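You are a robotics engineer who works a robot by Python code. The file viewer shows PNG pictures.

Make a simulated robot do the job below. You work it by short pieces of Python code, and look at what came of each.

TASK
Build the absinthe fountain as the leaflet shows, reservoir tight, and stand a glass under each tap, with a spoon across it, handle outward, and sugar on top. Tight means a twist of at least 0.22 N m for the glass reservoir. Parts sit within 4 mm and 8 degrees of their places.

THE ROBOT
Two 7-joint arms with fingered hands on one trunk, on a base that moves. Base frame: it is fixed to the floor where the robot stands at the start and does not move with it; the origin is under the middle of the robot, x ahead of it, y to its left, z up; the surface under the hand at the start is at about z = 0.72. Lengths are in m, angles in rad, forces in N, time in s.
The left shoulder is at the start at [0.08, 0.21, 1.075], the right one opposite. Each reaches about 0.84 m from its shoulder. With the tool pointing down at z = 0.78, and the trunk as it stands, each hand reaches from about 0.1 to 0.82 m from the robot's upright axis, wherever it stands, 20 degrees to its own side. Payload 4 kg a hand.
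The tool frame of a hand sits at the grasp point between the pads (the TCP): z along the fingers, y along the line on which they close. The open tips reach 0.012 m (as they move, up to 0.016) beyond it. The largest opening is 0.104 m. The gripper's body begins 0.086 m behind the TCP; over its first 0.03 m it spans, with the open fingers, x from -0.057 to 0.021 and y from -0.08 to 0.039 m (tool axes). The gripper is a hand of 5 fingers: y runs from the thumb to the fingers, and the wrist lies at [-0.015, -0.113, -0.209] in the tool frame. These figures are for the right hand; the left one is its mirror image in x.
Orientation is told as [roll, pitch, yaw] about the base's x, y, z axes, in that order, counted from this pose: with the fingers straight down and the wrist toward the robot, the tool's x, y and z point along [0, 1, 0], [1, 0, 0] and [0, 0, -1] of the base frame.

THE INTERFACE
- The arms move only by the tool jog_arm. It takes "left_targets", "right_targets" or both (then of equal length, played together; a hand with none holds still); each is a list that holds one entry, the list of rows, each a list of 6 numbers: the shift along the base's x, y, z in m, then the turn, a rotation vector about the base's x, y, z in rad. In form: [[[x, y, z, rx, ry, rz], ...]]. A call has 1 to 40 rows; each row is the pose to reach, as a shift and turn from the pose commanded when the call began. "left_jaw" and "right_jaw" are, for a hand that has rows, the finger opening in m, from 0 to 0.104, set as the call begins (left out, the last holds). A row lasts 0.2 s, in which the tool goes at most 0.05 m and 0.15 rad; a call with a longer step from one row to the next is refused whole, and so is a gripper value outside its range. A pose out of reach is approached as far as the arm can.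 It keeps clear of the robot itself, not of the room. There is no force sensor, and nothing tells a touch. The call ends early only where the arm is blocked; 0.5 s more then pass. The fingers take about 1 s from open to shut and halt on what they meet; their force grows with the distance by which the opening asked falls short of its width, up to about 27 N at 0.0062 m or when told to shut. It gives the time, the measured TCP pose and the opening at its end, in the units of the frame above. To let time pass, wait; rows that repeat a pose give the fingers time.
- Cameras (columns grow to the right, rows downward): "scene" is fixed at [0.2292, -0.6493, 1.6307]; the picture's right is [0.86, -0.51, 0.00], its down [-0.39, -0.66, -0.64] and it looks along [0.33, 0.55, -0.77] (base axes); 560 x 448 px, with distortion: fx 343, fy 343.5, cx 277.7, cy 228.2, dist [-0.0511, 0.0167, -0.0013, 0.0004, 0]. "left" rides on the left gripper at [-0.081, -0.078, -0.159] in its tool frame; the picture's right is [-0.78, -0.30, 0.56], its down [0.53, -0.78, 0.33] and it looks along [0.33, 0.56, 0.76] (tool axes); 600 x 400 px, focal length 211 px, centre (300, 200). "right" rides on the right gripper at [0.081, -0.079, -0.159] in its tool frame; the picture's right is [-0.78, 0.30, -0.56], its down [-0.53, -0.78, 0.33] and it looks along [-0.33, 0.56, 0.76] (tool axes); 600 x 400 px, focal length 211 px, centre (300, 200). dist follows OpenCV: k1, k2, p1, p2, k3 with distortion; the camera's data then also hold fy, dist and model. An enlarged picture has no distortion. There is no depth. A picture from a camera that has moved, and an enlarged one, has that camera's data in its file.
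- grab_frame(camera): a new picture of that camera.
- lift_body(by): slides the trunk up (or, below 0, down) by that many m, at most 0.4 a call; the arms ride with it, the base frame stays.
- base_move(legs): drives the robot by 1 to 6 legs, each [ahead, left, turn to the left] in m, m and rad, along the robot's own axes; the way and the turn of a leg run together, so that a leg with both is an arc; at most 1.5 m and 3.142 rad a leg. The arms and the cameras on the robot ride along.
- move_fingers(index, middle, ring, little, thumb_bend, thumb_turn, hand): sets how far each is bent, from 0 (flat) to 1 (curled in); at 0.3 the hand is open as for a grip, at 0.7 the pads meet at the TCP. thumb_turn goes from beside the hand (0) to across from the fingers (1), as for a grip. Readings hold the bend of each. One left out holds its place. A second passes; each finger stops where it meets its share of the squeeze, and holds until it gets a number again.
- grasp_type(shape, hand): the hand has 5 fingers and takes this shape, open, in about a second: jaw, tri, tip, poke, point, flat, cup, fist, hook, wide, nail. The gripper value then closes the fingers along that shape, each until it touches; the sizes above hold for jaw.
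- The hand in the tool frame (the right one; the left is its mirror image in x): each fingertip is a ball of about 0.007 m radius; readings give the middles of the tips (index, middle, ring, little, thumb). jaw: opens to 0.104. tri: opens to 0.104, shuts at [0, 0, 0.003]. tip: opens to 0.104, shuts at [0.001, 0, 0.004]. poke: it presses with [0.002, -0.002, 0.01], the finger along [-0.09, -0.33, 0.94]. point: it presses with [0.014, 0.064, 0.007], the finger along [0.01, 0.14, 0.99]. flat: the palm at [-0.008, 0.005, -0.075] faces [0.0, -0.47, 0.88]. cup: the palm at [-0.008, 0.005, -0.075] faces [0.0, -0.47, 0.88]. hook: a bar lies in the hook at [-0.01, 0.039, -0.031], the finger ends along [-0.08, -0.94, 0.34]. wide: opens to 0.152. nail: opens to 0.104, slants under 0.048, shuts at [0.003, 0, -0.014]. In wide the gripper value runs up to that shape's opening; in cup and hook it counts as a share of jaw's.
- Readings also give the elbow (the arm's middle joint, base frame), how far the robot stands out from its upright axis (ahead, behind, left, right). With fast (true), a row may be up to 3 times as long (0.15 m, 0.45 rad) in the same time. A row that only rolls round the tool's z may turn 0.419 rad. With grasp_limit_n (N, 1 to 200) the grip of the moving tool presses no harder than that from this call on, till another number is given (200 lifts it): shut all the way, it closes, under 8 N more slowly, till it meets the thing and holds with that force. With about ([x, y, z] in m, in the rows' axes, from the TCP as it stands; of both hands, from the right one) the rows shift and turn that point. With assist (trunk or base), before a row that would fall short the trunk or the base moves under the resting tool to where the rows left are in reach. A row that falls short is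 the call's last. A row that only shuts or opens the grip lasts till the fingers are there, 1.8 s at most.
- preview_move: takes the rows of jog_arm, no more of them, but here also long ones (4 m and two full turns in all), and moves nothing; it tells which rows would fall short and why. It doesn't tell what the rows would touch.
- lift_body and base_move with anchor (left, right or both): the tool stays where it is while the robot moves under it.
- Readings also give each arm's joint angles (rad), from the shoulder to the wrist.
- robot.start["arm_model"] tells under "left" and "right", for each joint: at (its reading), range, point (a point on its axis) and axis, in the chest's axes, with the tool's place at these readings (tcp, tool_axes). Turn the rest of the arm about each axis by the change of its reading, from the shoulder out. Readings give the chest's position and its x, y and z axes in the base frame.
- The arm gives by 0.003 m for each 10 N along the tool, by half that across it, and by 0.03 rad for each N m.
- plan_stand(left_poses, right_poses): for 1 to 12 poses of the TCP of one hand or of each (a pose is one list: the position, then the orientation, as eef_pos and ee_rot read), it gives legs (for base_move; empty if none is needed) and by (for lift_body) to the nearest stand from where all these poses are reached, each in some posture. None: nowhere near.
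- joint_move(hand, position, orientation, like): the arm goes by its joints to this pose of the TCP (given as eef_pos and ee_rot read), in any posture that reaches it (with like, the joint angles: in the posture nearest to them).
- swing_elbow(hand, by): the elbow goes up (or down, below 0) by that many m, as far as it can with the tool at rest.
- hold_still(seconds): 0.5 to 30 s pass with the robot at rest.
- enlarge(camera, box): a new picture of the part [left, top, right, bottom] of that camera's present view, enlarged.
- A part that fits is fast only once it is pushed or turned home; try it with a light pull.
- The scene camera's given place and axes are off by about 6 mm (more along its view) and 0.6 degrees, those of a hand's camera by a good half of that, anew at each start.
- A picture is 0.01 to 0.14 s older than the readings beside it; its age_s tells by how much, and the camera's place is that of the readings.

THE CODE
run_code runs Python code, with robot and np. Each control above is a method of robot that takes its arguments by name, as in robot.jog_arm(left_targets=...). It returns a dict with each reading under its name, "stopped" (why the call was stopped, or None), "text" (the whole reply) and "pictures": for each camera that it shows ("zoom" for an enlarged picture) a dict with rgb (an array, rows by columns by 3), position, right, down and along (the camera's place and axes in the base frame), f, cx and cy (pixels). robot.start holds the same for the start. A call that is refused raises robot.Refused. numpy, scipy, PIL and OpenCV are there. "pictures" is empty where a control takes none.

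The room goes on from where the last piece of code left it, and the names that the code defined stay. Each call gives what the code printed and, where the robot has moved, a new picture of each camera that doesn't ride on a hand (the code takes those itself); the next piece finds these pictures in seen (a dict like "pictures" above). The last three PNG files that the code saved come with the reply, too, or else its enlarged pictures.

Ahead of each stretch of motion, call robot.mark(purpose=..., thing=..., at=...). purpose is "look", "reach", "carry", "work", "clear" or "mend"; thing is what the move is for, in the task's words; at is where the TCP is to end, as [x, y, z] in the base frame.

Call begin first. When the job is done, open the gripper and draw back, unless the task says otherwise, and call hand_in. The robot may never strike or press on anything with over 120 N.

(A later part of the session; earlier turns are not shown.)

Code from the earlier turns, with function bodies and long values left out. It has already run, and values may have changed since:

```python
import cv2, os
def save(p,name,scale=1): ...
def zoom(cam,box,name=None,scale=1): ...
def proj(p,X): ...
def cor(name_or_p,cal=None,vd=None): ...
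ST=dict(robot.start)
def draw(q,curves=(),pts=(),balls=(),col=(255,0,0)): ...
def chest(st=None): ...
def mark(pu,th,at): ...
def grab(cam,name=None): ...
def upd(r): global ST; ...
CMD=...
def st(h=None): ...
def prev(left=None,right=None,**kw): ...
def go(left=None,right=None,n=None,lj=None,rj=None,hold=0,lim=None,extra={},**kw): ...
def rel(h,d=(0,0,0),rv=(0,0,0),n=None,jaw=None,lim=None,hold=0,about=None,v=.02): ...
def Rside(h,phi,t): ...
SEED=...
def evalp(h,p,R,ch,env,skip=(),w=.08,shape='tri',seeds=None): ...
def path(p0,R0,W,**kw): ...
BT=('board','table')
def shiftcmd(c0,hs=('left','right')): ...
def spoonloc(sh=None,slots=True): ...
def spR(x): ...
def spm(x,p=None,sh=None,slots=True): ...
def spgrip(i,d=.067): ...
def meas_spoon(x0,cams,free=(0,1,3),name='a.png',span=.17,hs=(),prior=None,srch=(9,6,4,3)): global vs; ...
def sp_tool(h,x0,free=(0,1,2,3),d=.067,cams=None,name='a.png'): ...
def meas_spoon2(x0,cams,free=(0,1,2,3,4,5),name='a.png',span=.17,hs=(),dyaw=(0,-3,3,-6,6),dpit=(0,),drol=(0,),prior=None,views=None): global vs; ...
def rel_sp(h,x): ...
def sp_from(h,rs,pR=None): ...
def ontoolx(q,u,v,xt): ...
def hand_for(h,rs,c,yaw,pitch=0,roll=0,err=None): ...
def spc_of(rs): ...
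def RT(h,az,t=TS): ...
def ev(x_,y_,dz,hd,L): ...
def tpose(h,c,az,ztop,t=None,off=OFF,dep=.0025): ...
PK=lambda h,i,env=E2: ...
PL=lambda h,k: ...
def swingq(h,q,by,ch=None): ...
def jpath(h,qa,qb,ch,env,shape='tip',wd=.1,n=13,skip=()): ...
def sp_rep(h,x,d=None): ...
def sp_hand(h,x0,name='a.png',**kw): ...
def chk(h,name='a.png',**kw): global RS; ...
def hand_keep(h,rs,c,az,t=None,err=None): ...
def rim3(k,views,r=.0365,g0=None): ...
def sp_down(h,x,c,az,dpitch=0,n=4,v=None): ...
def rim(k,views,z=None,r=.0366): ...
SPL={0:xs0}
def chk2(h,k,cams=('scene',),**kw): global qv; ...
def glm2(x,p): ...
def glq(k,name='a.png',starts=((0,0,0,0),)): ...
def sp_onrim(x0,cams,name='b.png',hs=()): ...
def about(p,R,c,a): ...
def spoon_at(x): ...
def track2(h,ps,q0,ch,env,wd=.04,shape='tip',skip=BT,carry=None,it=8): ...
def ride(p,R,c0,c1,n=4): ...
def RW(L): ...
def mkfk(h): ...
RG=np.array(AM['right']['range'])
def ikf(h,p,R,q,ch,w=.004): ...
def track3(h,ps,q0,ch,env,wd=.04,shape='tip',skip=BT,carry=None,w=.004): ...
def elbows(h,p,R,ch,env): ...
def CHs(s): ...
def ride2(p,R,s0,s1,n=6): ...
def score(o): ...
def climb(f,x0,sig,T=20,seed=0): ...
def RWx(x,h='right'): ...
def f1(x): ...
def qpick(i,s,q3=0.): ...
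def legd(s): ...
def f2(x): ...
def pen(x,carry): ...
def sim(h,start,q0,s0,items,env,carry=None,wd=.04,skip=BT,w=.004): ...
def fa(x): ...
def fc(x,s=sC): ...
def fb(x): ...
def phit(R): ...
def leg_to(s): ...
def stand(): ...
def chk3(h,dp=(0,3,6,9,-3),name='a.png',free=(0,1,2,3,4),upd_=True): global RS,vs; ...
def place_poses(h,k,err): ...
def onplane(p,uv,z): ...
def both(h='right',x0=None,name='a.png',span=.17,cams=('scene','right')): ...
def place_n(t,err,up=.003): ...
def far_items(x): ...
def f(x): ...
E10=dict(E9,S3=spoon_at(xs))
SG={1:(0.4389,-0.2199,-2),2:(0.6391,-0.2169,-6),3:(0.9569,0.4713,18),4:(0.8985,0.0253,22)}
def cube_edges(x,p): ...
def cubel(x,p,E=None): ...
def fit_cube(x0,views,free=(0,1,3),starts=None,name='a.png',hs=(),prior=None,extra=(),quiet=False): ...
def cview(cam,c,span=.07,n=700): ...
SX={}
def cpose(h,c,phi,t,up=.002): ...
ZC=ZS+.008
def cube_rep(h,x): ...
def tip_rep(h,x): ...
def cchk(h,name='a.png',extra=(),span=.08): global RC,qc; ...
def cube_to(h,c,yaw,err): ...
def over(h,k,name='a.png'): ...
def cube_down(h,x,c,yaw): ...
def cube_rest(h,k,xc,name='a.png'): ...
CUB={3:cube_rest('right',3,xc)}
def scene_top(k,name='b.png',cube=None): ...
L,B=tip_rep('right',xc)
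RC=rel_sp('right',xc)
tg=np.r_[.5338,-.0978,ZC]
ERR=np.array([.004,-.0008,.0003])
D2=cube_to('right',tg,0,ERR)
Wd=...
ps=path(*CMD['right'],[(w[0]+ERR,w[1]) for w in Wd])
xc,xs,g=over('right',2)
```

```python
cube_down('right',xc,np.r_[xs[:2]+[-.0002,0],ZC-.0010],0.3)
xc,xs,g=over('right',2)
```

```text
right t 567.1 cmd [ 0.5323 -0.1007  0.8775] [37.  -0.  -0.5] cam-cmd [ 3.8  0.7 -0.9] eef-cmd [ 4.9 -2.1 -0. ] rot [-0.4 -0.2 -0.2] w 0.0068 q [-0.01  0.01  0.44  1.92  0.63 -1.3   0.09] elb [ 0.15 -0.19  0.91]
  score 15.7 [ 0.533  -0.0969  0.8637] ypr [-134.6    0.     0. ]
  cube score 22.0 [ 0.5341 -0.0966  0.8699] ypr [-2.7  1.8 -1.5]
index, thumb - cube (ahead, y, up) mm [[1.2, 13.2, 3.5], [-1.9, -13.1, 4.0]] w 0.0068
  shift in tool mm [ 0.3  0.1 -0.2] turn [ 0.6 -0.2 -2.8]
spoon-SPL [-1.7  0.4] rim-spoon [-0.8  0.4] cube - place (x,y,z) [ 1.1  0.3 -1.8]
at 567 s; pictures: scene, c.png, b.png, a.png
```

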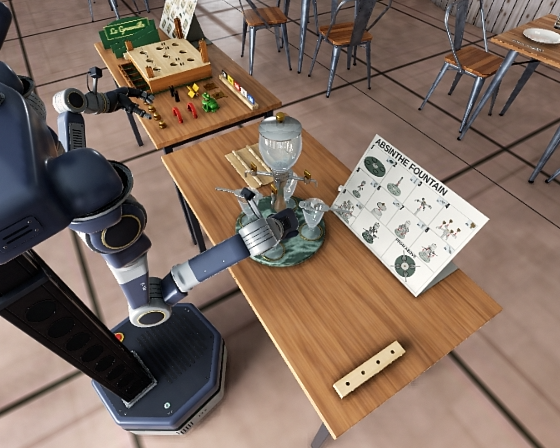

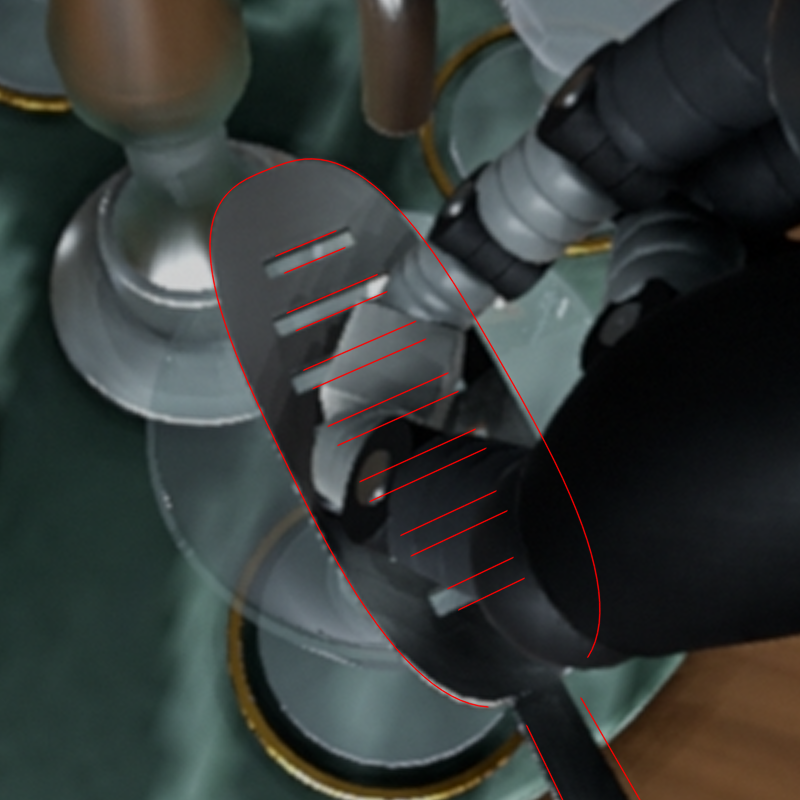

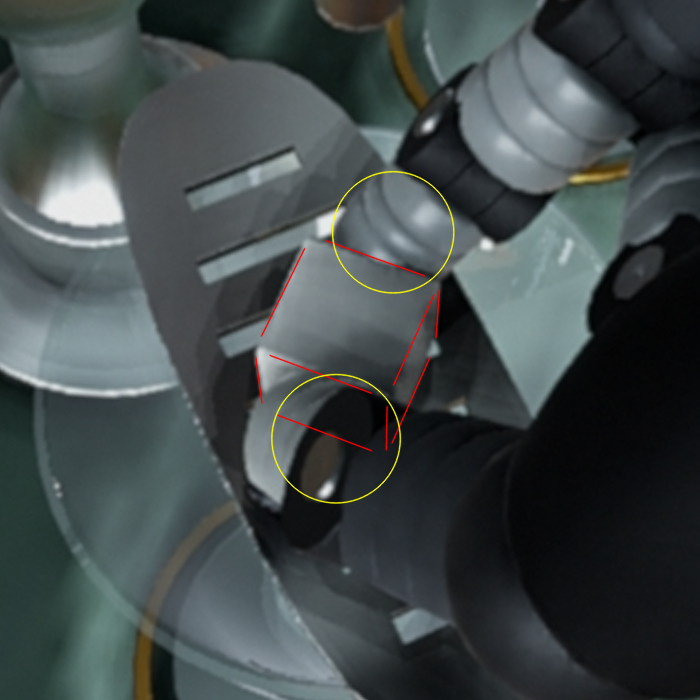

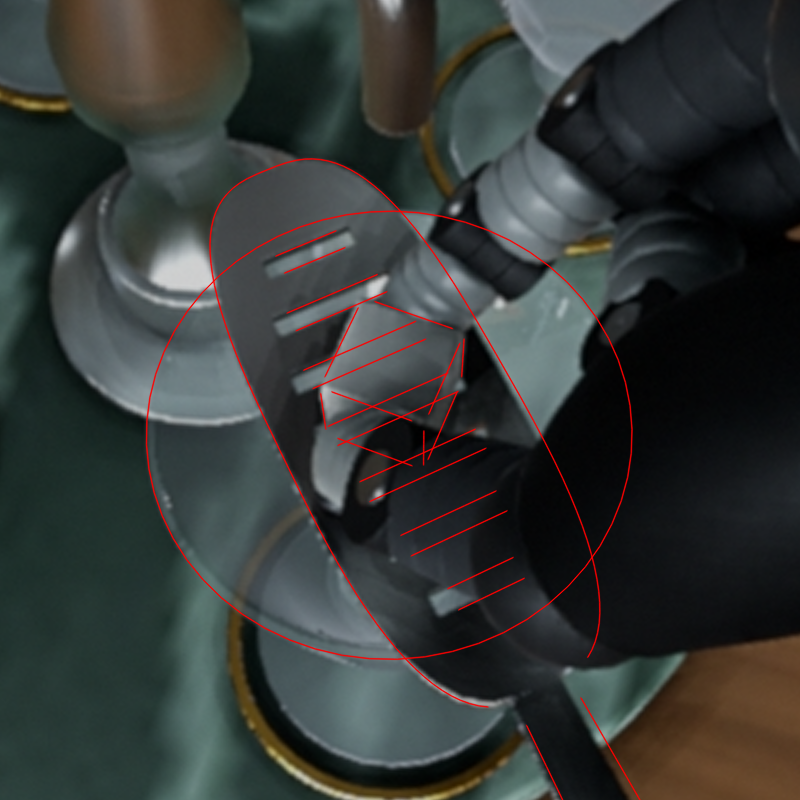

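```python
mark('clear','sugar cube on the near-right spoon',CMD['right'][0]+[0,-.04,.03])
rel('right',n=1,jaw=.028,hold=1)
CUB[2]=cube_rest('right',2,xc)
```

```text
right t 568.7 cmd [ 0.5323 -0.1007  0.8775] [37.  -0.  -0.5] cam-cmd [ 3.8  0.5 -0.6] eef-cmd [ 4.9 -2.2  0.4] rot [-0.4 -0.2 -0.2] w 0.0282 q [-0.01  0.01  0.44  1.92  0.63 -1.3   0.09] elb [ 0.15 -0.19  0.91]
  score 15.9 [ 0.5331 -0.097   0.8637] ypr [-134.2    0.     0. ]
  cube score 28.1 [ 0.5332 -0.0968  0.8717] ypr [-1.9  0.   0. ]
  cube score 28.1 [ 0.5332 -0.0968  0.8717] ypr [-1.9  0.   0. ]
index, thumb - cube (ahead, y, up) mm [[-1.0, 24.9, 1.8], [-2.0, -19.3, 2.8]] w 0.0282
spoon-SPL [-1.7  0.4] cube - blade middle [0.1 0.1] yaw -1.9
at 569 s; pictures: scene, c.png, a.png
```

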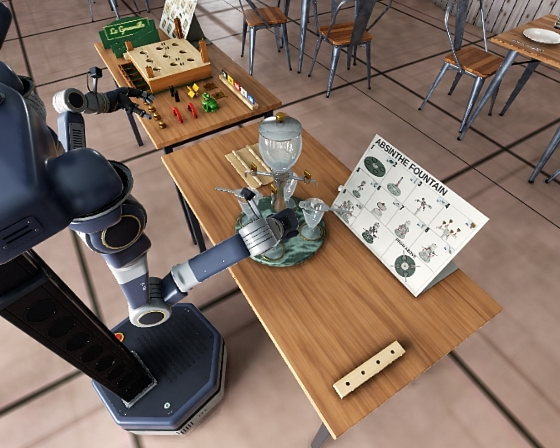

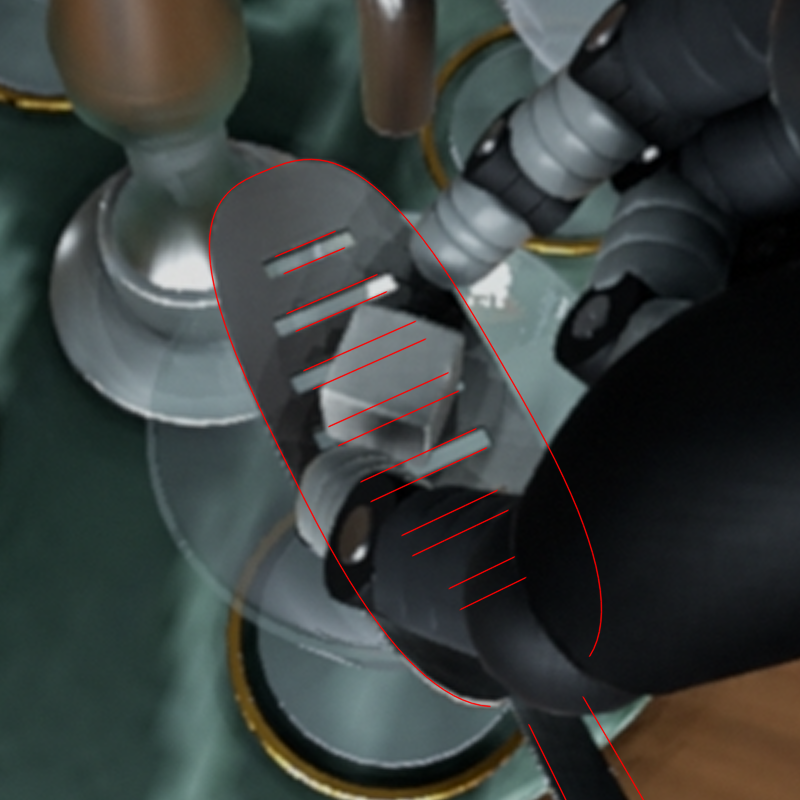

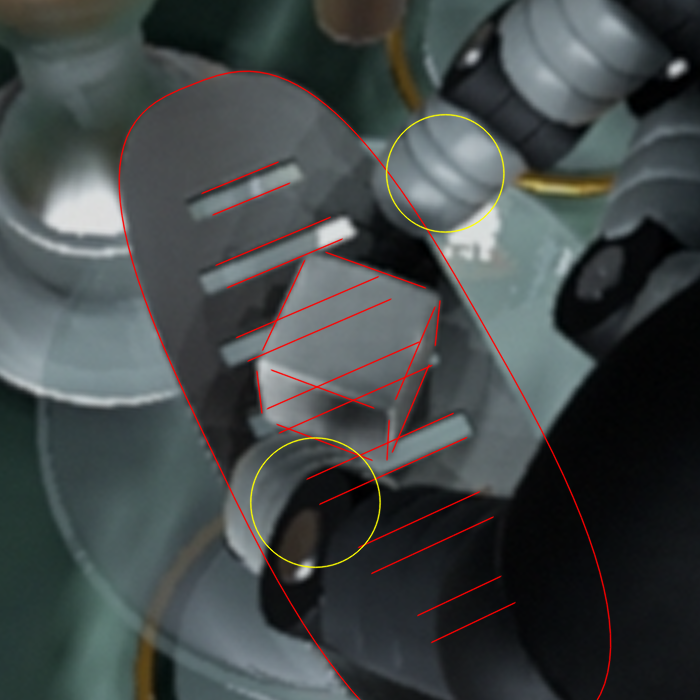

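```python
def cube_env(c): return lambda Q:np.linalg.norm(Q-np.array(c),axis=1)-.012
E11=dict(E10,C2=cube_env([*SPL[2][:2],ZC]),C3=cube_env([*SPL[3][:2],ZC]))
for k in (3,4):
    x0=np.r_[SG[k][:2],.7292,np.radians(SG[k][2]),0,0];SX[k]=fit_cube(x0,[cview('scene',x0)],name='s%d.png'%k)
print(SEED['left']); print(RG)
def tri(s,t4=64,p4=-154,p3=-72):
    ch=CHs(s);o=[]
    for nm,pR,sk in (('s3',cpose('left',SX[3],p3,53),BT),('FL',cpose('left',np.r_[SPL[0][:2],ZC],-90,53),('S0','G0')),('s4',cpose('left',SX[4],p4,t4),BT),('NL',cpose('left',np.r_[SPL[1][:2],ZC],-89,t4),('S1','G1'))):
        b=evalp('left',*pR,ch,E11,skip=sk,w=.03,shape='tip');o.append((nm,None if b is None else (b[1],b[2],float(b[3]),b[4],b[5].tolist())))
    return o
for s in [(0.24,0.2,0.03,-25),(0.26,0.18,0.06,-25),(0.27,0.2,0.08,-33),(0.22,0.22,0.03,-35)]:
    print(s)
    for r in tri(s): print('   ',r)
```

```text
cube score 1.3 [0.9567 0.4727 0.7292] ypr [13.8  0.   0. ]
  cube score 1.3 [0.9563 0.4711 0.7292] ypr [17.4  0.   0. ]
  cube score 16.9 [0.8985 0.0248 0.7292] ypr [20.9  0.   0. ]
  cube score 16.9 [0.8985 0.0248 0.7292] ypr [20.9  0.   0. ]
[[1.0, 1.2, -0.8, 1.5, 1.2, -1.4, 0], [0.3, 0.6, 0, 1.6, 0, -0.5, 0], [0.3, 1.2, -1.2, 1.3, 0.8, -1.2, 1], [-0.72, 1.54, -1.92, 1.24, 1.43, -1.83, 2.77]]
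[[-1.8675  1.8675]
 [-1.1519  2.1642]
 [-2.5656  2.5656]
 [ 0.0349  2.5656]
 [-2.8623  2.8623]
 [-2.0071  2.0071]
 [-3.002   3.002 ]]
(0.24, 0.2, 0.03, -25)
    ('s3', ((0.08, 'table'), 0.218, 0.68, (0.337, 'S0'), [1.19, 0.68, -0.51, 1.0, 0.95, -0.96, 0.02]))
    ('FL', ((0.076, 'taps'), 0.112, 0.38, (0.024, 'res'), [0.81, 0.61, -1.41, 2.18, 0.16, -1.47, 1.54]))
    ('s4', None)
    ('NL', ((0.065, 'taps'), 0.012, 0.04, (0.012, 'taps'), [0.14, 1.34, -1.72, 2.31, 0.59, -1.97, 2.63]))
(0.26, 0.18, 0.06, -25)
    ('s3', ((0.08, 'table'), 0.212, 0.65, (0.337, 'S0'), [1.22, 0.63, -0.46, 0.96, 0.98, -0.96, -0.12]))
    ('FL', ((0.076, 'taps'), 0.103, 0.33, (0.024, 'res'), [0.98, 0.92, -1.83, 2.24, 0.16, -1.31, 1.94]))
    ('s4', ((0.098, 'table'), 0.238, 0.17, (0.067, 'leaflet'), [0.24, 1.21, -1.84, 0.2, -0.53, 1.06, 2.19]))
    ('NL', ((0.065, 'taps'), -0.015, 0.0, (0.012, 'taps'), [0.11, 1.24, -1.88, 2.34, 0.46, -2.01, 2.73]))
(0.27, 0.2, 0.08, -33)
    ('s3', ((0.08, 'table'), 0.196, 0.58, (0.337, 'S0'), [1.29, 0.51, -0.21, 1.02, 0.87, -1.04, -0.23]))
    ('FL', ((0.076, 'taps'), 0.085, 0.29, (0.024, 'res'), [1.18, 0.84, -2.0, 2.27, -0.0, -1.33, 1.99]))
    ('s4', ((0.095, 'S0'), 0.216, 0.45, (0.067, 'leaflet'), [0.45, 0.96, -0.79, 0.48, 1.44, -1.12, -0.78]))
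    ('NL', ((0.064, 'taps'), -0.019, 0.0, (0.012, 'taps'), [0.06, 1.31, -2.0, 2.31, 0.55, -2.01, 3.0]))
(0.22, 0.22, 0.03, -35)
    ('s3', ((0.079, 'table'), 0.216, 0.59, (0.337, 'S0'), [1.28, 0.65, -0.3, 1.0, 0.86, -1.03, -0.05]))
    ('FL', ((0.076, 'taps'), 0.135, 0.35, (0.024, 'res'), [1.05, 1.07, -1.69, 2.22, 0.33, -1.35, 1.99]))
    ('s4', ((0.084, 'S0'), 0.236, 0.01, (0.067, 'leaflet'), [0.32, 1.23, -0.64, 0.04, 1.45, -1.18, -0.93]))
    ('NL', ((0.065, 'taps'), 0.031, 0.02, (0.012, 'taps'), [0.31, 1.33, -1.74, 2.34, 0.59, -1.99, 2.65]))
at 569 s; pictures: s3.png, a.png, s4.png
```

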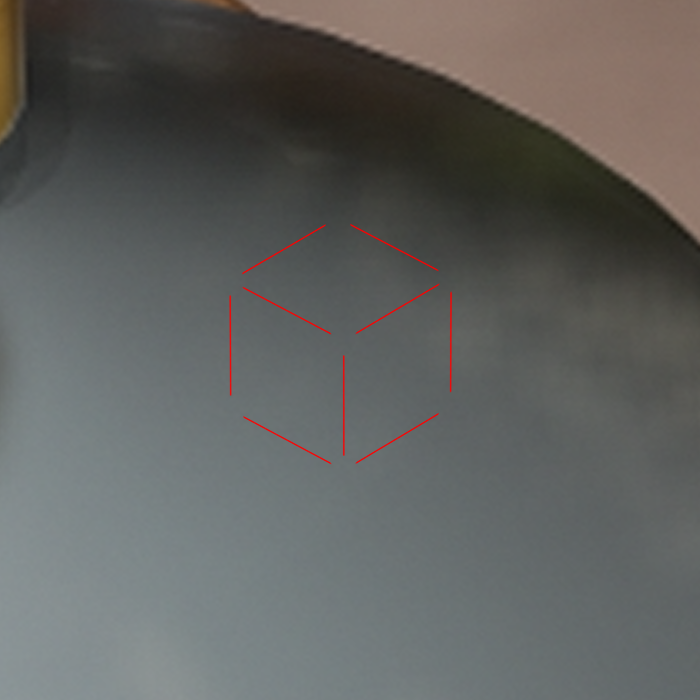

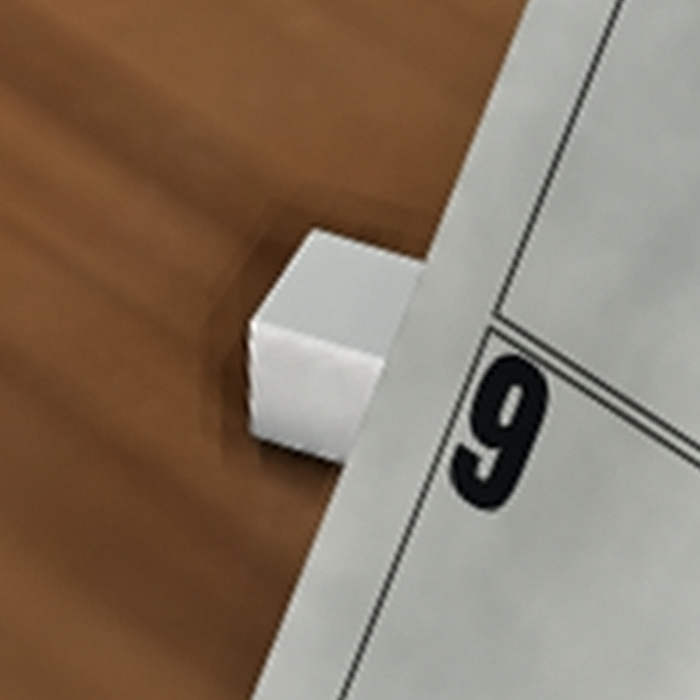

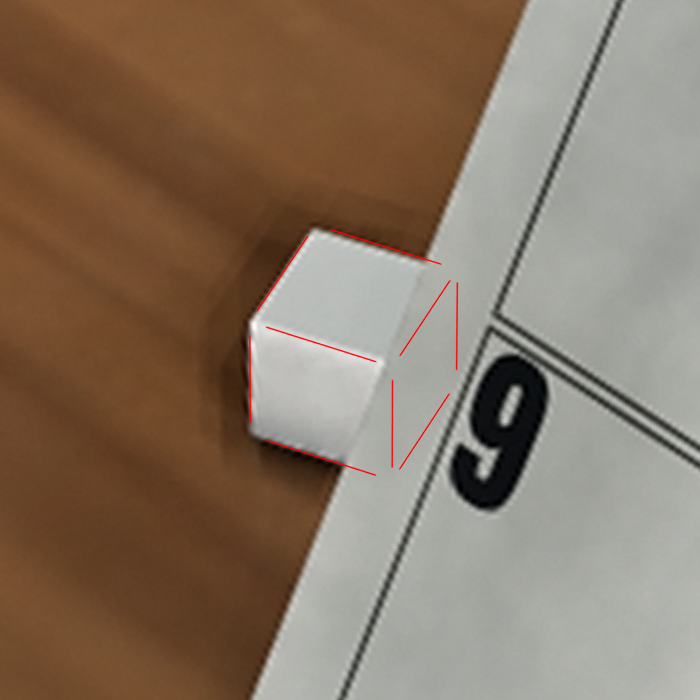

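```python
SX[3]=np.r_[SG[3][:2],.7292,np.radians(SG[3][2]),0,0]
CB=np.array([[0,0,.0035,.011]])
def chainL(sG,sH,p3=-72,p4=-156,t4=62,verbose=True):
    s0=stand();out=[]
    G3=cpose('left',SX[3],p3,53);FL=cpose('left',np.r_[SPL[0][:2],ZC],-90,53);G4=cpose('left',SX[4],p4,t4);NL=cpose('left',np.r_[SPL[1][:2],ZC],-89,t4)
    up=lambda a,d:(a[0]+np.array(d),a[1])
    q,o=sim('left',CMD['left'],ST['left_joint angles'],s0,[('b',sG),('w',[up(G3,(0,0,.04)),G3])],E11,wd=.03);out.append(o)
    q,o=sim('left',G3,q,sG,[('w',[up(G3,(-.02,-.02,.06)),(np.array([.70,.19,.905]),FL[1]),up(FL,(0,.04,.025))])],E11,wd=.016,carry=CB);out.append(o)
    q,o=sim('left',up(FL,(0,.04,.025)),q,sG,[('w',[FL,up(FL,(0,.02,.025))])],E11,wd=.03,skip=('S0','G0'));out.append(o)
    q,o=sim('left',up(FL,(0,.02,.025)),q,sG,[('w',[(np.array([.73,.17,.915]),Rside('left',-100,56)),(np.array([.87,.15,.88]),Rside('left',-135,t4)),up(G4,(0,.005,.04)),G4])],E11,wd=.03);out.append(o)
    M=(np.array([.80,.26,.90]),Rside('left',-115,t4))
    q,o=sim('left',G4,q,sG,[('w',[up(G4,(0,.01,.05)),(np.array([.88,.16,.86]),Rside('left',-140,t4)),M]),('b',sH),('w',[up(NL,(0,.05,.028))])],E11,wd=.016,carry=CB);out.append(o)
    q,o=sim('left',up(NL,(0,.05,.028)),q,sH,[('w',[NL])],E11,wd=.03,skip=('S1','G1'));out.append(o)
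    if verbose:
        print(sG,sH)
        for o in out: print('  ',{k:v for k,v in o.items() if k not in('xmin','n')})
    return out
o=chainL((0.26,0.20,0.06,-28),(0.09,0.20,0.06,-15))
o=chainL((0.27,0.19,0.09,-33),(0.09,0.20,0.09,-20))
```

```text
(0.26, 0.2, 0.06, -28) (0.09, 0.2, 0.06, -15)
   {'err': 0.0, 'arm': (0.06, 'table', 7), 'hand': (0.152, 'S0', 7), 'torso': 0.026, 'lim': 0.25, 'q': [0.56, 0.68, 0.91, 1.03, 0.33, -1.22, -0.47], 'elb': [[0.39, 0.31, 0.85], [0.53, 0.29, 0.86], [0.61, 0.34, 0.9]], 'ends': [[0.793, 0.285, 0.954], [0.956, 0.473, 0.734]]}
   {'err': 0.0, 'arm': (0.059, 'table', 8), 'hand': (0.024, 'G0', 14), 'torso': 0.032, 'lim': 0.16, 'q': [-0.62, -0.01, 0.4, 2.35, -0.02, -1.46, 0.92], 'elb': [[0.53, 0.3, 0.86], [0.41, 0.35, 0.84], [0.41, 0.36, 0.84]], 'ends': [[0.676, 0.095, 0.901]]}
   {'err': 0.0, 'arm': (0.059, 'table', 3), 'hand': (0.033, 'res', 1), 'torso': 0.04, 'lim': 0.24, 'q': [-0.65, 0.04, 0.36, 2.31, -0.09, -1.47, 0.96], 'elb': [[0.41, 0.36, 0.84], [0.42, 0.36, 0.84], [0.42, 0.35, 0.84]], 'ends': [[0.676, 0.075, 0.901]]}
   {'err': 0.0, 'arm': (0.059, 'table', 0), 'hand': (0.028, 'G0', 0), 'torso': 0.026, 'lim': 0.0, 'q': [0.17, 1.17, 0.34, 0.03, 0.51, -1.2, -1.0], 'elb': [[0.5, 0.28, 0.85], [0.61, 0.26, 0.92], [0.68, 0.26, 1.0]], 'ends': [[0.9, 0.025, 0.734]]}
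   {'err': 0.0, 'arm': (0.08, 'S0', 1), 'hand': (0.029, 'G1', 27), 'torso': 0.032, 'lim': 0.04, 'q': [-0.25, 0.33, -0.22, 2.1, -0.08, -1.64, 0.9], 'elb': [[0.56, 0.31, 0.87], [0.34, 0.4, 0.86], [0.29, 0.35, 0.85]], 'ends': [[0.8, 0.26, 0.9], [0.603, 0.38, 0.9], [0.531, 0.102, 0.905]]}
   {'err': 0.0, 'arm': (0.102, 'table', 0), 'hand': (0.015, 'taps', 3), 'torso': 0.029, 'lim': 0.38, 'q': [-0.35, 0.34, -0.27, 1.94, -0.16, -1.52, 1.03], 'elb': [[0.29, 0.34, 0.85], [0.29, 0.34, 0.85], [0.29, 0.34, 0.85]], 'ends': [[0.531, 0.052, 0.877]]}
(0.27, 0.19, 0.09, -33) (0.09, 0.2, 0.09, -20)
   {'err': 0.0, 'arm': (0.083, 'S1', 11), 'hand': (0.137, 'S0', 7), 'torso': 0.027, 'lim': 0.25, 'q': [0.72, 0.66, 0.96, 0.96, 0.36, -1.22, -0.59], 'elb': [[0.4, 0.29, 0.87], [0.53, 0.26, 0.88], [0.63, 0.33, 0.92]], 'ends': [[0.808, 0.228, 0.984], [0.956, 0.473, 0.734]]}
   {'err': 0.0, 'arm': (0.09, 'table', 7), 'hand': (0.024, 'G0', 14), 'torso': 0.034, 'lim': 0.13, 'q': [-0.34, -0.27, 0.21, 2.4, 0.01, -1.26, 0.96], 'elb': [[0.54, 0.28, 0.88], [0.37, 0.37, 0.88], [0.39, 0.4, 0.88]], 'ends': [[0.676, 0.095, 0.901]]}
   {'err': 0.0, 'arm': (0.1, 'table', 3), 'hand': (0.033, 'res', 1), 'torso': 0.036, 'lim': 0.19, 'q': [-0.37, -0.21, 0.16, 2.37, -0.07, -1.29, 1.02], 'elb': [[0.4, 0.39, 0.88], [0.4, 0.39, 0.88], [0.4, 0.39, 0.88]], 'ends': [[0.676, 0.075, 0.901]]}
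   {'err': 0.0, 'arm': (0.065, 'S0', 14), 'hand': (0.028, 'G0', 0), 'torso': 0.034, 'lim': 0.18, 'q': [0.23, 0.97, 0.33, 0.32, 0.54, -1.3, -0.99], 'elb': [[0.48, 0.29, 0.87], [0.61, 0.25, 0.92], [0.67, 0.24, 0.98]], 'ends': [[0.9, 0.025, 0.734]]}
   {'err': 0.0, 'arm': (0.066, 'S0', 0), 'hand': (0.029, 'G1', 27), 'torso': 0.042, 'lim': 0.06, 'q': [-0.15, 0.17, -0.23, 2.14, -0.1, -1.53, 0.89], 'elb': [[0.55, 0.3, 0.88], [0.32, 0.38, 0.88], [0.27, 0.36, 0.87]], 'ends': [[0.8, 0.26, 0.9], [0.591, 0.387, 0.9], [0.531, 0.102, 0.905]]}
   {'err': 0.0, 'arm': (0.121, 'S1', 3), 'hand': (0.015, 'taps', 3), 'torso': 0.039, 'lim': 0.45, 'q': [-0.24, 0.21, -0.3, 1.98, -0.19, -1.43, 1.04], 'elb': [[0.27, 0.36, 0.87], [0.27, 0.35, 0.87], [0.27, 0.35, 0.87]], 'ends': [[0.531, 0.052, 0.877]]}
at 569 s; pictures: none, as the robot has not moved
```

```python
sG=(0.27,0.195,0.085,-33);sH=(0.09,0.20,0.085,-20)
p,R=CMD['right']
for pkR in [((.43,-.33,.95),50,40),((.45,-.35,.95),45,35),((.44,-.31,.95),65,45)]:
    Wp=[(p-R[:,2]*.028,R),(np.array([.505,-.20,.925]),R),(np.array(pkR[0]),Rside('right',pkR[1],pkR[2]))]
    q,o=sim('right',Wp[0],ST['right_joint angles'],stand(),[('w',Wp[1:]),('b',sG),('b',sH)],E11,wd=.03,skip=());print(o)
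print({k:v for k,v in ST.items() if k not in('text',) and not k.startswith(('left_','right_'))})
z=zoom('scene',[150,150,330,400]);save(z['rgb'],'a.png')
```

```text
{'err': 0.0, 'arm': (0.145, 'S2', 0), 'hand': (0.024, 'C2', 0), 'torso': 0.019, 'lim': 0.31, 'q': [0.4, -0.22, 0.98, 2.16, 1.08, -1.46, 0.16], 'elb': [[0.1, -0.17, 0.92], [0.18, 0.01, 0.88], [0.05, 0.04, 0.87]], 'n': [10, 18, 26], 'xmin': 0.231, 'ends': [[0.43, -0.33, 0.95], [0.298, -0.311, 0.897], [0.231, -0.287, 0.897]]}
{'err': 0.0, 'arm': (0.145, 'S2', 0), 'hand': (0.024, 'C2', 0), 'torso': 0.021, 'lim': 0.32, 'q': [0.44, -0.18, 0.93, 2.09, 1.08, -1.37, 0.2], 'elb': [[0.12, -0.17, 0.92], [0.19, 0.01, 0.87], [0.06, 0.03, 0.87]], 'n': [11, 19, 27], 'xmin': 0.236, 'ends': [[0.45, -0.35, 0.95], [0.296, -0.339, 0.897], [0.236, -0.315, 0.897]]}
{'err': 0.0, 'arm': (0.145, 'S2', 0), 'hand': (0.024, 'C2', 0), 'torso': 0.038, 'lim': 0.2, 'q': [0.57, 0.05, 0.82, 2.09, 0.96, -1.8, -0.02], 'elb': [[0.17, -0.18, 0.91], [0.24, -0.02, 0.86], [0.1, -0.02, 0.86]], 'n': [8, 16, 24], 'xmin': 0.251, 'ends': [[0.44, -0.31, 0.95], [0.319, -0.305, 0.897], [0.251, -0.276, 0.897]]}
{'stopped': None, 't': 568.7, 'trunk travel left (down, up)': [-0.588, 0.252], 'robot x, y, heading': [0.0347, -0.0157, 0.257], 'stands out': [0.505, 0.27, 0.409, 0.374], 'chest position': [0.0356, -0.0116, 1.2129], 'chest axes': [[0.9662, 0.2578, -0.0014], [-0.2578, 0.9662, -0.0001], [0.0014, 0.0004, 1.0]], 'pictures': {'scene': {'position': array([ 0.2292, -0.6493,  1.6307]), 'right': array([ 0.8613, -0.5082,  0.    ]), 'down': array([-0.3901, -0.6611, -0.6409]), 'along': array([ 0.3257,  0.552 , -0.7676]), 'f': 343.0, 'cx': 277.7, 'cy': 228.2, 'fy': 343.5, 'dist': array([-0.0511,  0.0167, -0.0013,  0.0004,  0.    ]), 'model': 'radial', 'age_s': 0.041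, 'rgb': array([[[134, 112, 100],
        [133, 110,  99],
        [122, 100,  90],
        ...,
        [149, 140, 138],
        [168, 159, 158],
        [172, 163, 162]],

       [[ 89,  68,  59],
        [ 98,  76,  67],
        [ 92,  71,  61],
        ...,
        [169, 161, 160],
        [169, 160, 160],
        [178, 169, 168]],

       [[ 96,  74,  65],
        [108,  86,  77],
        [124, 102,  92],
        ...,
        [171, 162, 162],
        [170, 162, 162],
        [179, 170, 169]],

       ...,

       [[214, 191, 182],
        [213, 190, 181],
        [213, 191, 182],
        ...,
        [176, 145, 129],
        [174, 143, 127],
        [177, 145, 129]],

       [[213, 190, 181],
        [213, 190, 181],
        [213, 190, 182],
        ...,
        [177, 146, 129],
        [175, 143, 127],
        [176, 145, 129]],

       [[214, 192, 183],
        [213, 190, 182],
        [213, 190, 182],
        ...,
        [175, 144, 127],
        [176, 145, 129],
        [175, 144, 127]]], shape=(448, 560, 3), dtype=uint8)}, 'right': {'position': array([0.3437, 0.0091, 1.1018]), 'right': array([ 0.2967, -0.7758,  0.5568]), 'down': array([-0.777 , -0.5352, -0.3317]), 'along': array([ 0.5553, -0.3342, -0.7616]), 'f': 211.3, 'cx': 300.0, 'cy': 200.0, 'age_s': 0.032, 'rgb': array([[[204, 197, 173],
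        [201, 194, 171],
        [192, 186, 164],
        ...,
        [210, 214, 216],
        [212, 215, 216],
        [212, 213, 215]],

       [[146, 140, 122],
        [169, 163, 144],
        [184, 178, 159],
        ...,
        [212, 216, 217],
        [212, 215, 217],
        [213, 215, 217]],

       [[ 93,  89,  78],
        [125, 120, 107],
        [158, 153, 137],
        ...,
        [210, 214, 216],
        [211, 215, 216],
        [212, 214, 217]],

       ...,

       [[ 28,  33,  41],
        [ 29,  34,  41],
        [ 26,  31,  37],
        ...,
        [ 64,  66,  65],
        [ 62,  64,  63],
        [ 62,  64,  63]],

       [[ 30,  33,  41],
        [ 27,  31,  37],
        [ 25,  30,  35],
        ...,
        [ 63,  65,  64],
        [ 62,  64,  63],
        [ 62,  64,  63]],

       [[ 30,  33,  40],
        [ 27,  30,  36],
        [ 28,  32,  37],
        ...,
        [ 63,  65,  64],
        [ 62,  64,  63],
        [ 60,  62,  61]]], shape=(400, 600, 3), dtype=uint8)}, 'left': {'position': array([0.3224, 0.2515, 1.1973]), 'right': array([-0.2978, -0.7767, -0.5551]), 'down': array([-0.7775,  0.5348, -0.3312]), 'along': array([ 0.554 ,  0.3329, -0.763 ]), 'f': 211.3, 'cx': 300.0, 'cy': 200.0, 'age_s': 0.025, 'rgb': array([[[103, 111, 108],
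        [104, 109, 107],
        [116, 118, 117],
        ...,
        [128,  87,  56],
        [128,  85,  56],
        [125,  83,  53]],

       [[112, 117, 114],
        [ 83,  87,  83],
        [ 49,  50,  47],
        ...,
        [131,  90,  59],
        [131,  89,  59],
        [129,  87,  58]],

       [[ 28,  30,  26],
        [ 64,  65,  60],
        [108, 109, 102],
        ...,
        [129,  89,  61],
        [117,  80,  53],
        [116,  80,  54]],

       ...,

       [[ 84,  91,  97],
        [ 82,  89,  94],
        [ 84,  90,  95],
        ...,
        [ 24,  27,  32],
        [ 24,  27,  32],
        [ 27,  30,  34]],

       [[ 84,  91,  97],
        [ 85,  92,  97],
        [ 85,  92,  97],
        ...,
        [ 27,  31,  36],
        [ 27,  30,  35],
        [ 27,  31,  36]],

       [[ 85,  92,  98],
        [ 85,  93,  97],
        [ 86,  93,  97],
        ...,
        [ 26,  29,  34],
        [ 41,  44,  49],
        [ 24,  28,  33]]], shape=(400, 600, 3), dtype=uint8)}}, 'arm_model': {'left': {'at': [1.17757, 1.38405, -0.58748, 1.95617, 1.31214, -2.01236, 0.4653], 'range': [[-1.8675, 1.8675], [-1.15192, 2.16421], [-2.56563, 2.56563], [0.03491, 2.56563], [-2.86234, 2.86234], [-2.00713, 2.00713], [-3.00197, 3.00197]], 'point': [[0.0777, 0.2083, 0.0706], [0.0778, 0.2084, 0.0006], [0.1117, 0.2901, -0.0159], [0.1795, 0.4822, -0.0709], [0.2053, 0.4268, 0.0059], [0.2841, 0.3438, 0.1747], [0.3263, 0.3438, 0.1189]], 'axis': [[-0.002, -0.0015, 1.0], [0.9237, -0.3831, 0.0013], [-0.3768, -0.9079, 0.1835], [0.7305, -0.4131, -0.5439], [-0.3861, 0.407, -0.8278], [-0.3577, -0.8932, -0.2724], [-0.6037, -0.0013, 0.7972]], 'slides': [False, False, False, False, False, False, False], 'tcp': [0.398, 0.3291, -0.0343], 'tool_axes': [[0.0, 1.0, 0.0017], [1.0, 0.0, 0.0024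], [0.0024, 0.0017, -1.0]]}, 'right': {'at': [-1.04144, 0.96499, 0.61907, 2.08689, -0.89117, -2.01236, -0.28746], 'range': [[-1.8675, 1.8675], [-1.15192, 2.16421], [-2.56563, 2.56563], [0.03491, 2.56563], [-2.86234, 2.86234], [-2.00713, 2.00713], [-3.00197, 3.00197]], 'point': [[0.0777, -0.2117, 0.0699], [0.0778, -0.2116, -0.0001], [0.1153, -0.1477, -0.0511], [0.1881, -0.0007, -0.1838], [0.2151, -0.0388, -0.0976], [0.3034, -0.0915, 0.0786], [0.3457, -0.0914, 0.0229]], 'axis': [[0.002, 0.0015, -1.0], [0.8631, -0.505, 0.001], [0.4163, 0.7104, -0.5675], [0.537, -0.6958, -0.4769], [0.4327, -0.2581, 0.8638], [-0.2258, -0.9586, -0.1733], [0.6041, 0.0018, -0.7969]], 'slides': [False, False, False, False, False, False, False], 'tcp': [0.4175, -0.076, -0.1302], 'tool_axes': [[-0.0002, 1.0, 0.0021], [1.0, 0.0002, 0.0029], [0.0029, 0.0021, -1.0]]}}, "left joints allow a turn about the tool's z of": [4.014, -0.698], "right joints allow a turn about the tool's z of": [1.396, -3.316], 'right hand out of reach, approached as far as the arm can': 'row 1', 'taken': ''}
at 569 s; pictures: a.png
```

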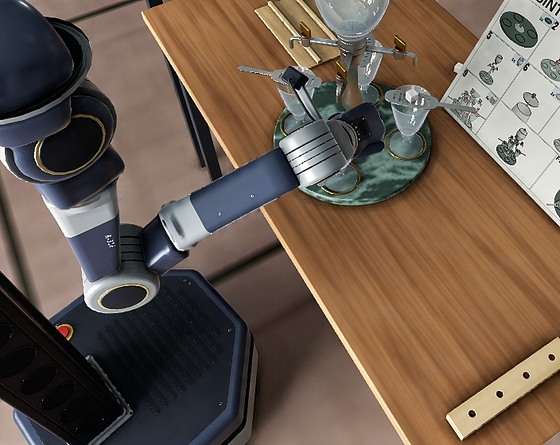

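```python
Wp=[(p-R[:,2]*.028,R,.5),(np.array([.505,-.20,.925]),R),(np.array([.44,-.31,.95]),Rside('right',65,45))]
mark('clear','sugar cube on the near-right spoon',Wp[-1][0])
go(right=Wp)
im=scene_top(2,cube=CUB[2])
G3=cpose('left',SX[3],-72,53)
mark('reach','sugar cube for the far-left spoon',G3[0])
upd(robot.lift_body(by=-0.053))
for h in CMD: CMD[h]=(CMD[h][0]+[0,0,-.053],CMD[h][1])
c0=chest();L=leg_to(sG);print(L);upd(robot.base_move(legs=[L]));shiftcmd(c0);print(stand());st()
```

```text
right t 571.0 cmd [ 0.44 -0.31  0.95] [ 45.  -0. -25.] cam-cmd [ 3.4 -1.7 -1. ] eef-cmd [ 2.5 -2.8 -0.4] rot [-0.5 -0.2 -0. ] w 0.0281 q [ 0.51  0.07  0.89  2.08  0.95 -1.8  -0.04] elb [ 0.18 -0.18  0.91]
  score 31.3 [ 0.5346 -0.0973  0.8637] ypr [-135.1    0.     0. ]
  cube score 28.8 [ 0.5351 -0.0976  0.8717] ypr [0.4 0.  0. ]
k 2 rim-ring [1.6 0.7] spoon-rim [1.  0.5] spoon yaw err -1.3 cube-spoon [ 0.5 -0.3] yaw 0.4
[0.2050370459946928, 0.24905011160077498, -0.8367027591313412]
(np.float64(0.2677), np.float64(0.1932), np.float64(0.0859), np.float64(-33.02))
left t 575.2 cmd [0.8068 0.232  0.982 ] [-55.    0.   21.9] cam-cmd [-1.  -2.2 -3.5] eef-cmd [-0.3 -2.9 -3.2] rot [ 0.2 -0.1  0.2] w 0.0846 q [-0.38  0.06  1.12  2.33  0.51 -1.4   0.71] elb [0.44 0.31 0.86]
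right t 575.2 cmd [ 0.3178 -0.3064  0.9   ] [ 45.   0. -73.] cam-cmd [ 0.8 -3.9 -3.9] eef-cmd [ 1.9 -3.5 -3.3] rot [-0.6  0.3  0. ] w 0.0281 q [ 0.44  0.08  0.96  2.08  0.94 -1.81 -0.04] elb [ 0.24 -0.02  0.86]
at 575 s; pictures: scene, a.png, c.png, b.png
```

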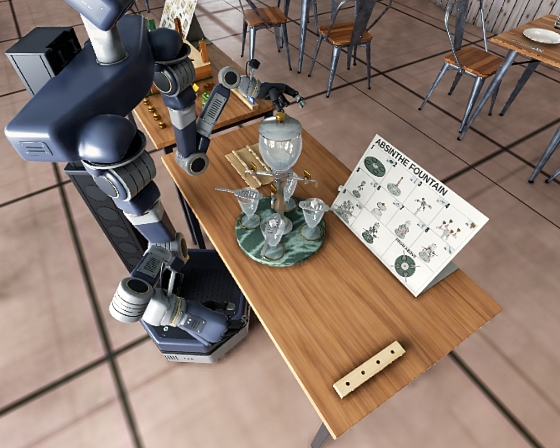

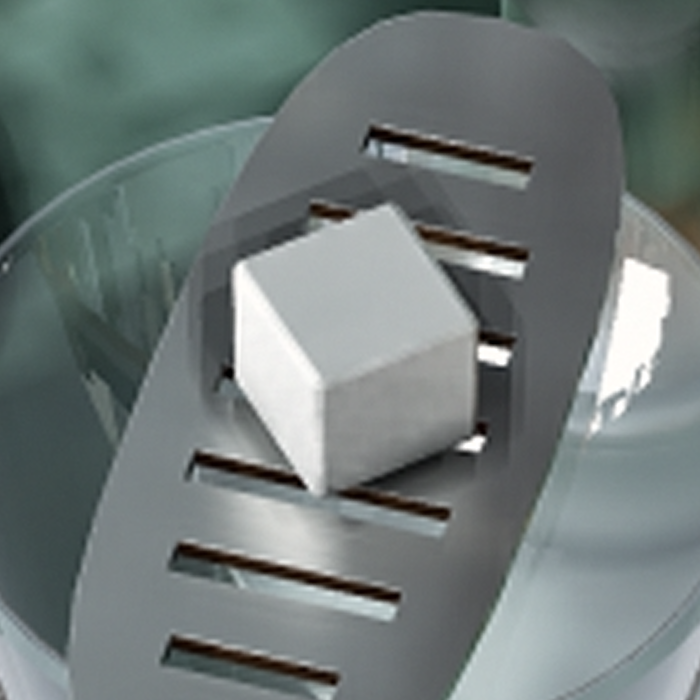

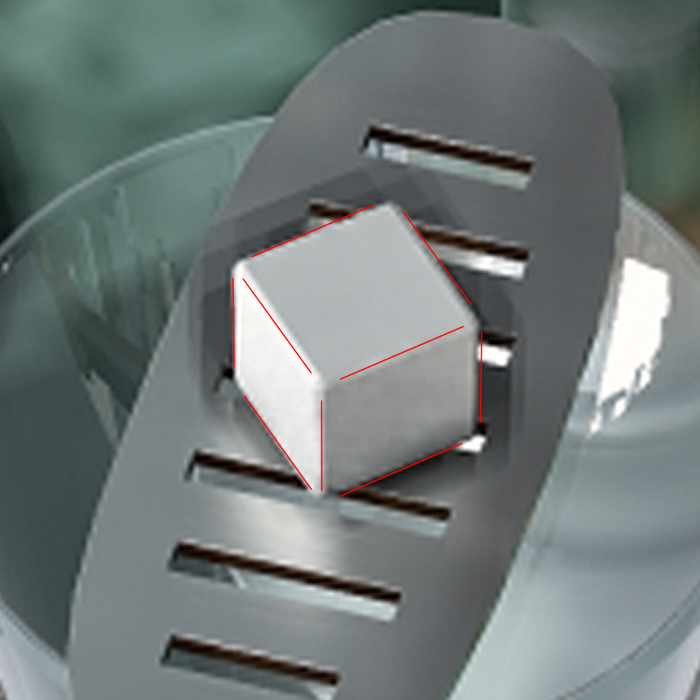

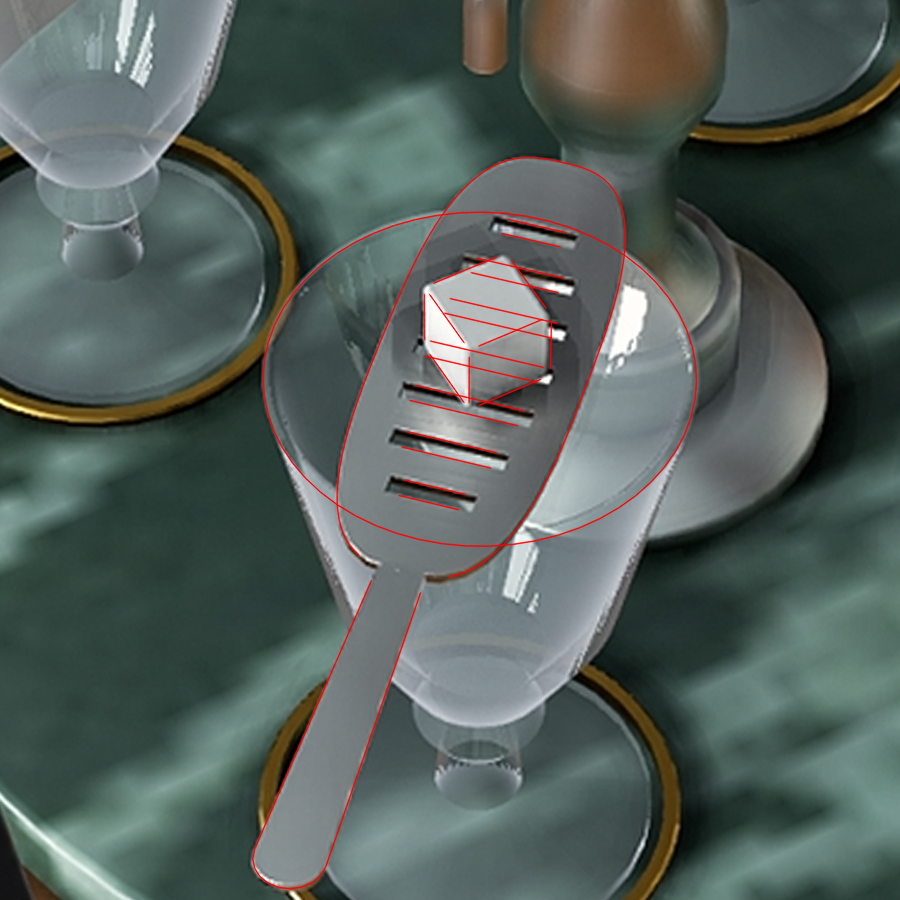

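```python
upd(robot.grasp_type(shape='tip',hand='left'))
pl=cor(grab('left'));print(proj(pl,np.array([SX[3][:3],SX[4][:3]])))
im=draw(pl,[],[],balls=[(SX[3][:3],.02),(SX[4][:3],.02)]);save(cv2.resize(im,None,fx=2,fy=2),'b.png')
sG_=stand();ERRL=np.array([0,-.0025,-.003])
up=lambda a,d:(a[0]+np.array(d),a[1])
Wg=[up(G3,np.array([0,0,.035])-ERRL)]
q,o=sim('left',CMD['left'],ST['left_joint angles'],sG_,[('w',Wg+[G3])],E11,wd=.03);print(o)
r=prev(left=Wg+[G3])
```

```text
[[154.2739 209.9718]
 [357.4511 281.1629]]
{'err': 0.0, 'arm': (0.085, 'S1', 2), 'hand': (0.137, 'S0', 0), 'torso': 0.027, 'lim': 0.28, 'q': [0.71, 0.66, 0.95, 0.98, 0.35, -1.22, -0.57], 'elb': [[0.5, 0.27, 0.87], [0.59, 0.29, 0.9], [0.62, 0.33, 0.92]], 'n': [12], 'xmin': 0.812, 'ends': [[0.956, 0.473, 0.734]]}
12 rows: every row is in reach
at 578 s; pictures: scene, b.png
```

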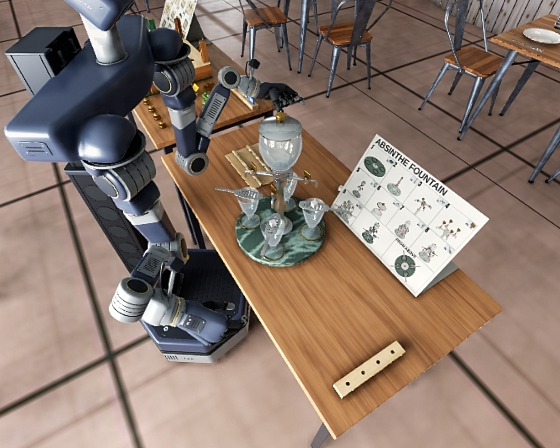

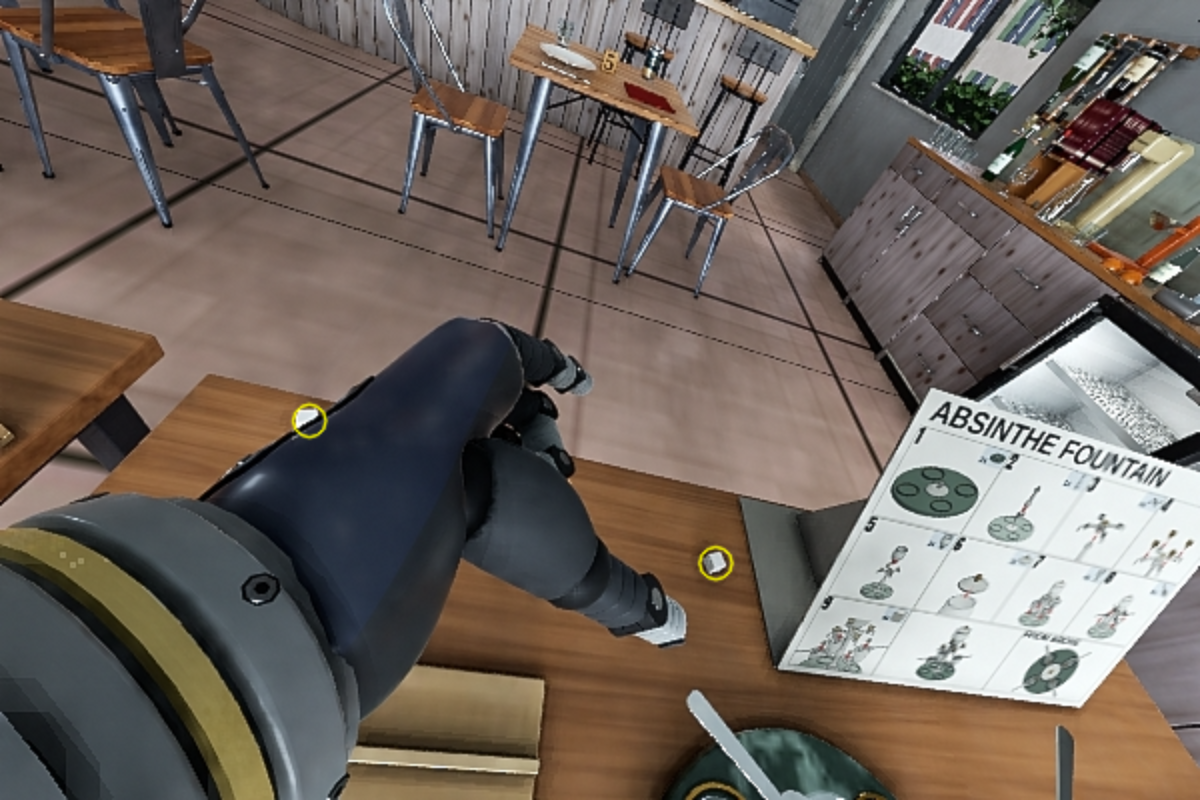

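```python
for uv in ((778,668),(739,496)): print(onplane(pl,np.array(uv)/2,.723))
ps_=cor(dict(zoom('scene',[355,120,395,152]),cam='scene'));save(ps_['rgb'],'c.png')
go(left=Wg,lj=.03,hold=1)
xc=fit_cube(SX[3],[cview('left',SX[3],.09)],hs=('left',),starts=[(a,b,0) for a in (-.003,0,.003) for b in (-.003,0,.003)]);L,B=tip_rep('left',xc)
```

```text
[ 0.8063 -0.0366  0.723 ]
[ 0.9977 -0.0271  0.723 ]
left t 583.7 cmd [0.9562 0.4758 0.772 ] [-37.   0.  18.] cam-cmd [-1.1 -2.5 -3.8] eef-cmd [-1.1 -2.1 -3.7] rot [ 0.3 -0.3  0.1] w 0.0312 q [ 0.66  0.66  0.95  1.12  0.34 -1.32 -0.5 ] elb [0.62 0.33 0.92]
  cube score 24.3 [0.9579 0.4715 0.7292] ypr [21.1  0.   0. ]
  cube score 24.3 [0.9579 0.4715 0.7292] ypr [21.1  0.   0. ]
index, thumb - cube (ahead, y, up) mm [[0.9, 20.4, 36.1], [-0.7, -25.2, 36.4]] w 0.0312
at 584 s; pictures: scene, c.png, a.png
```

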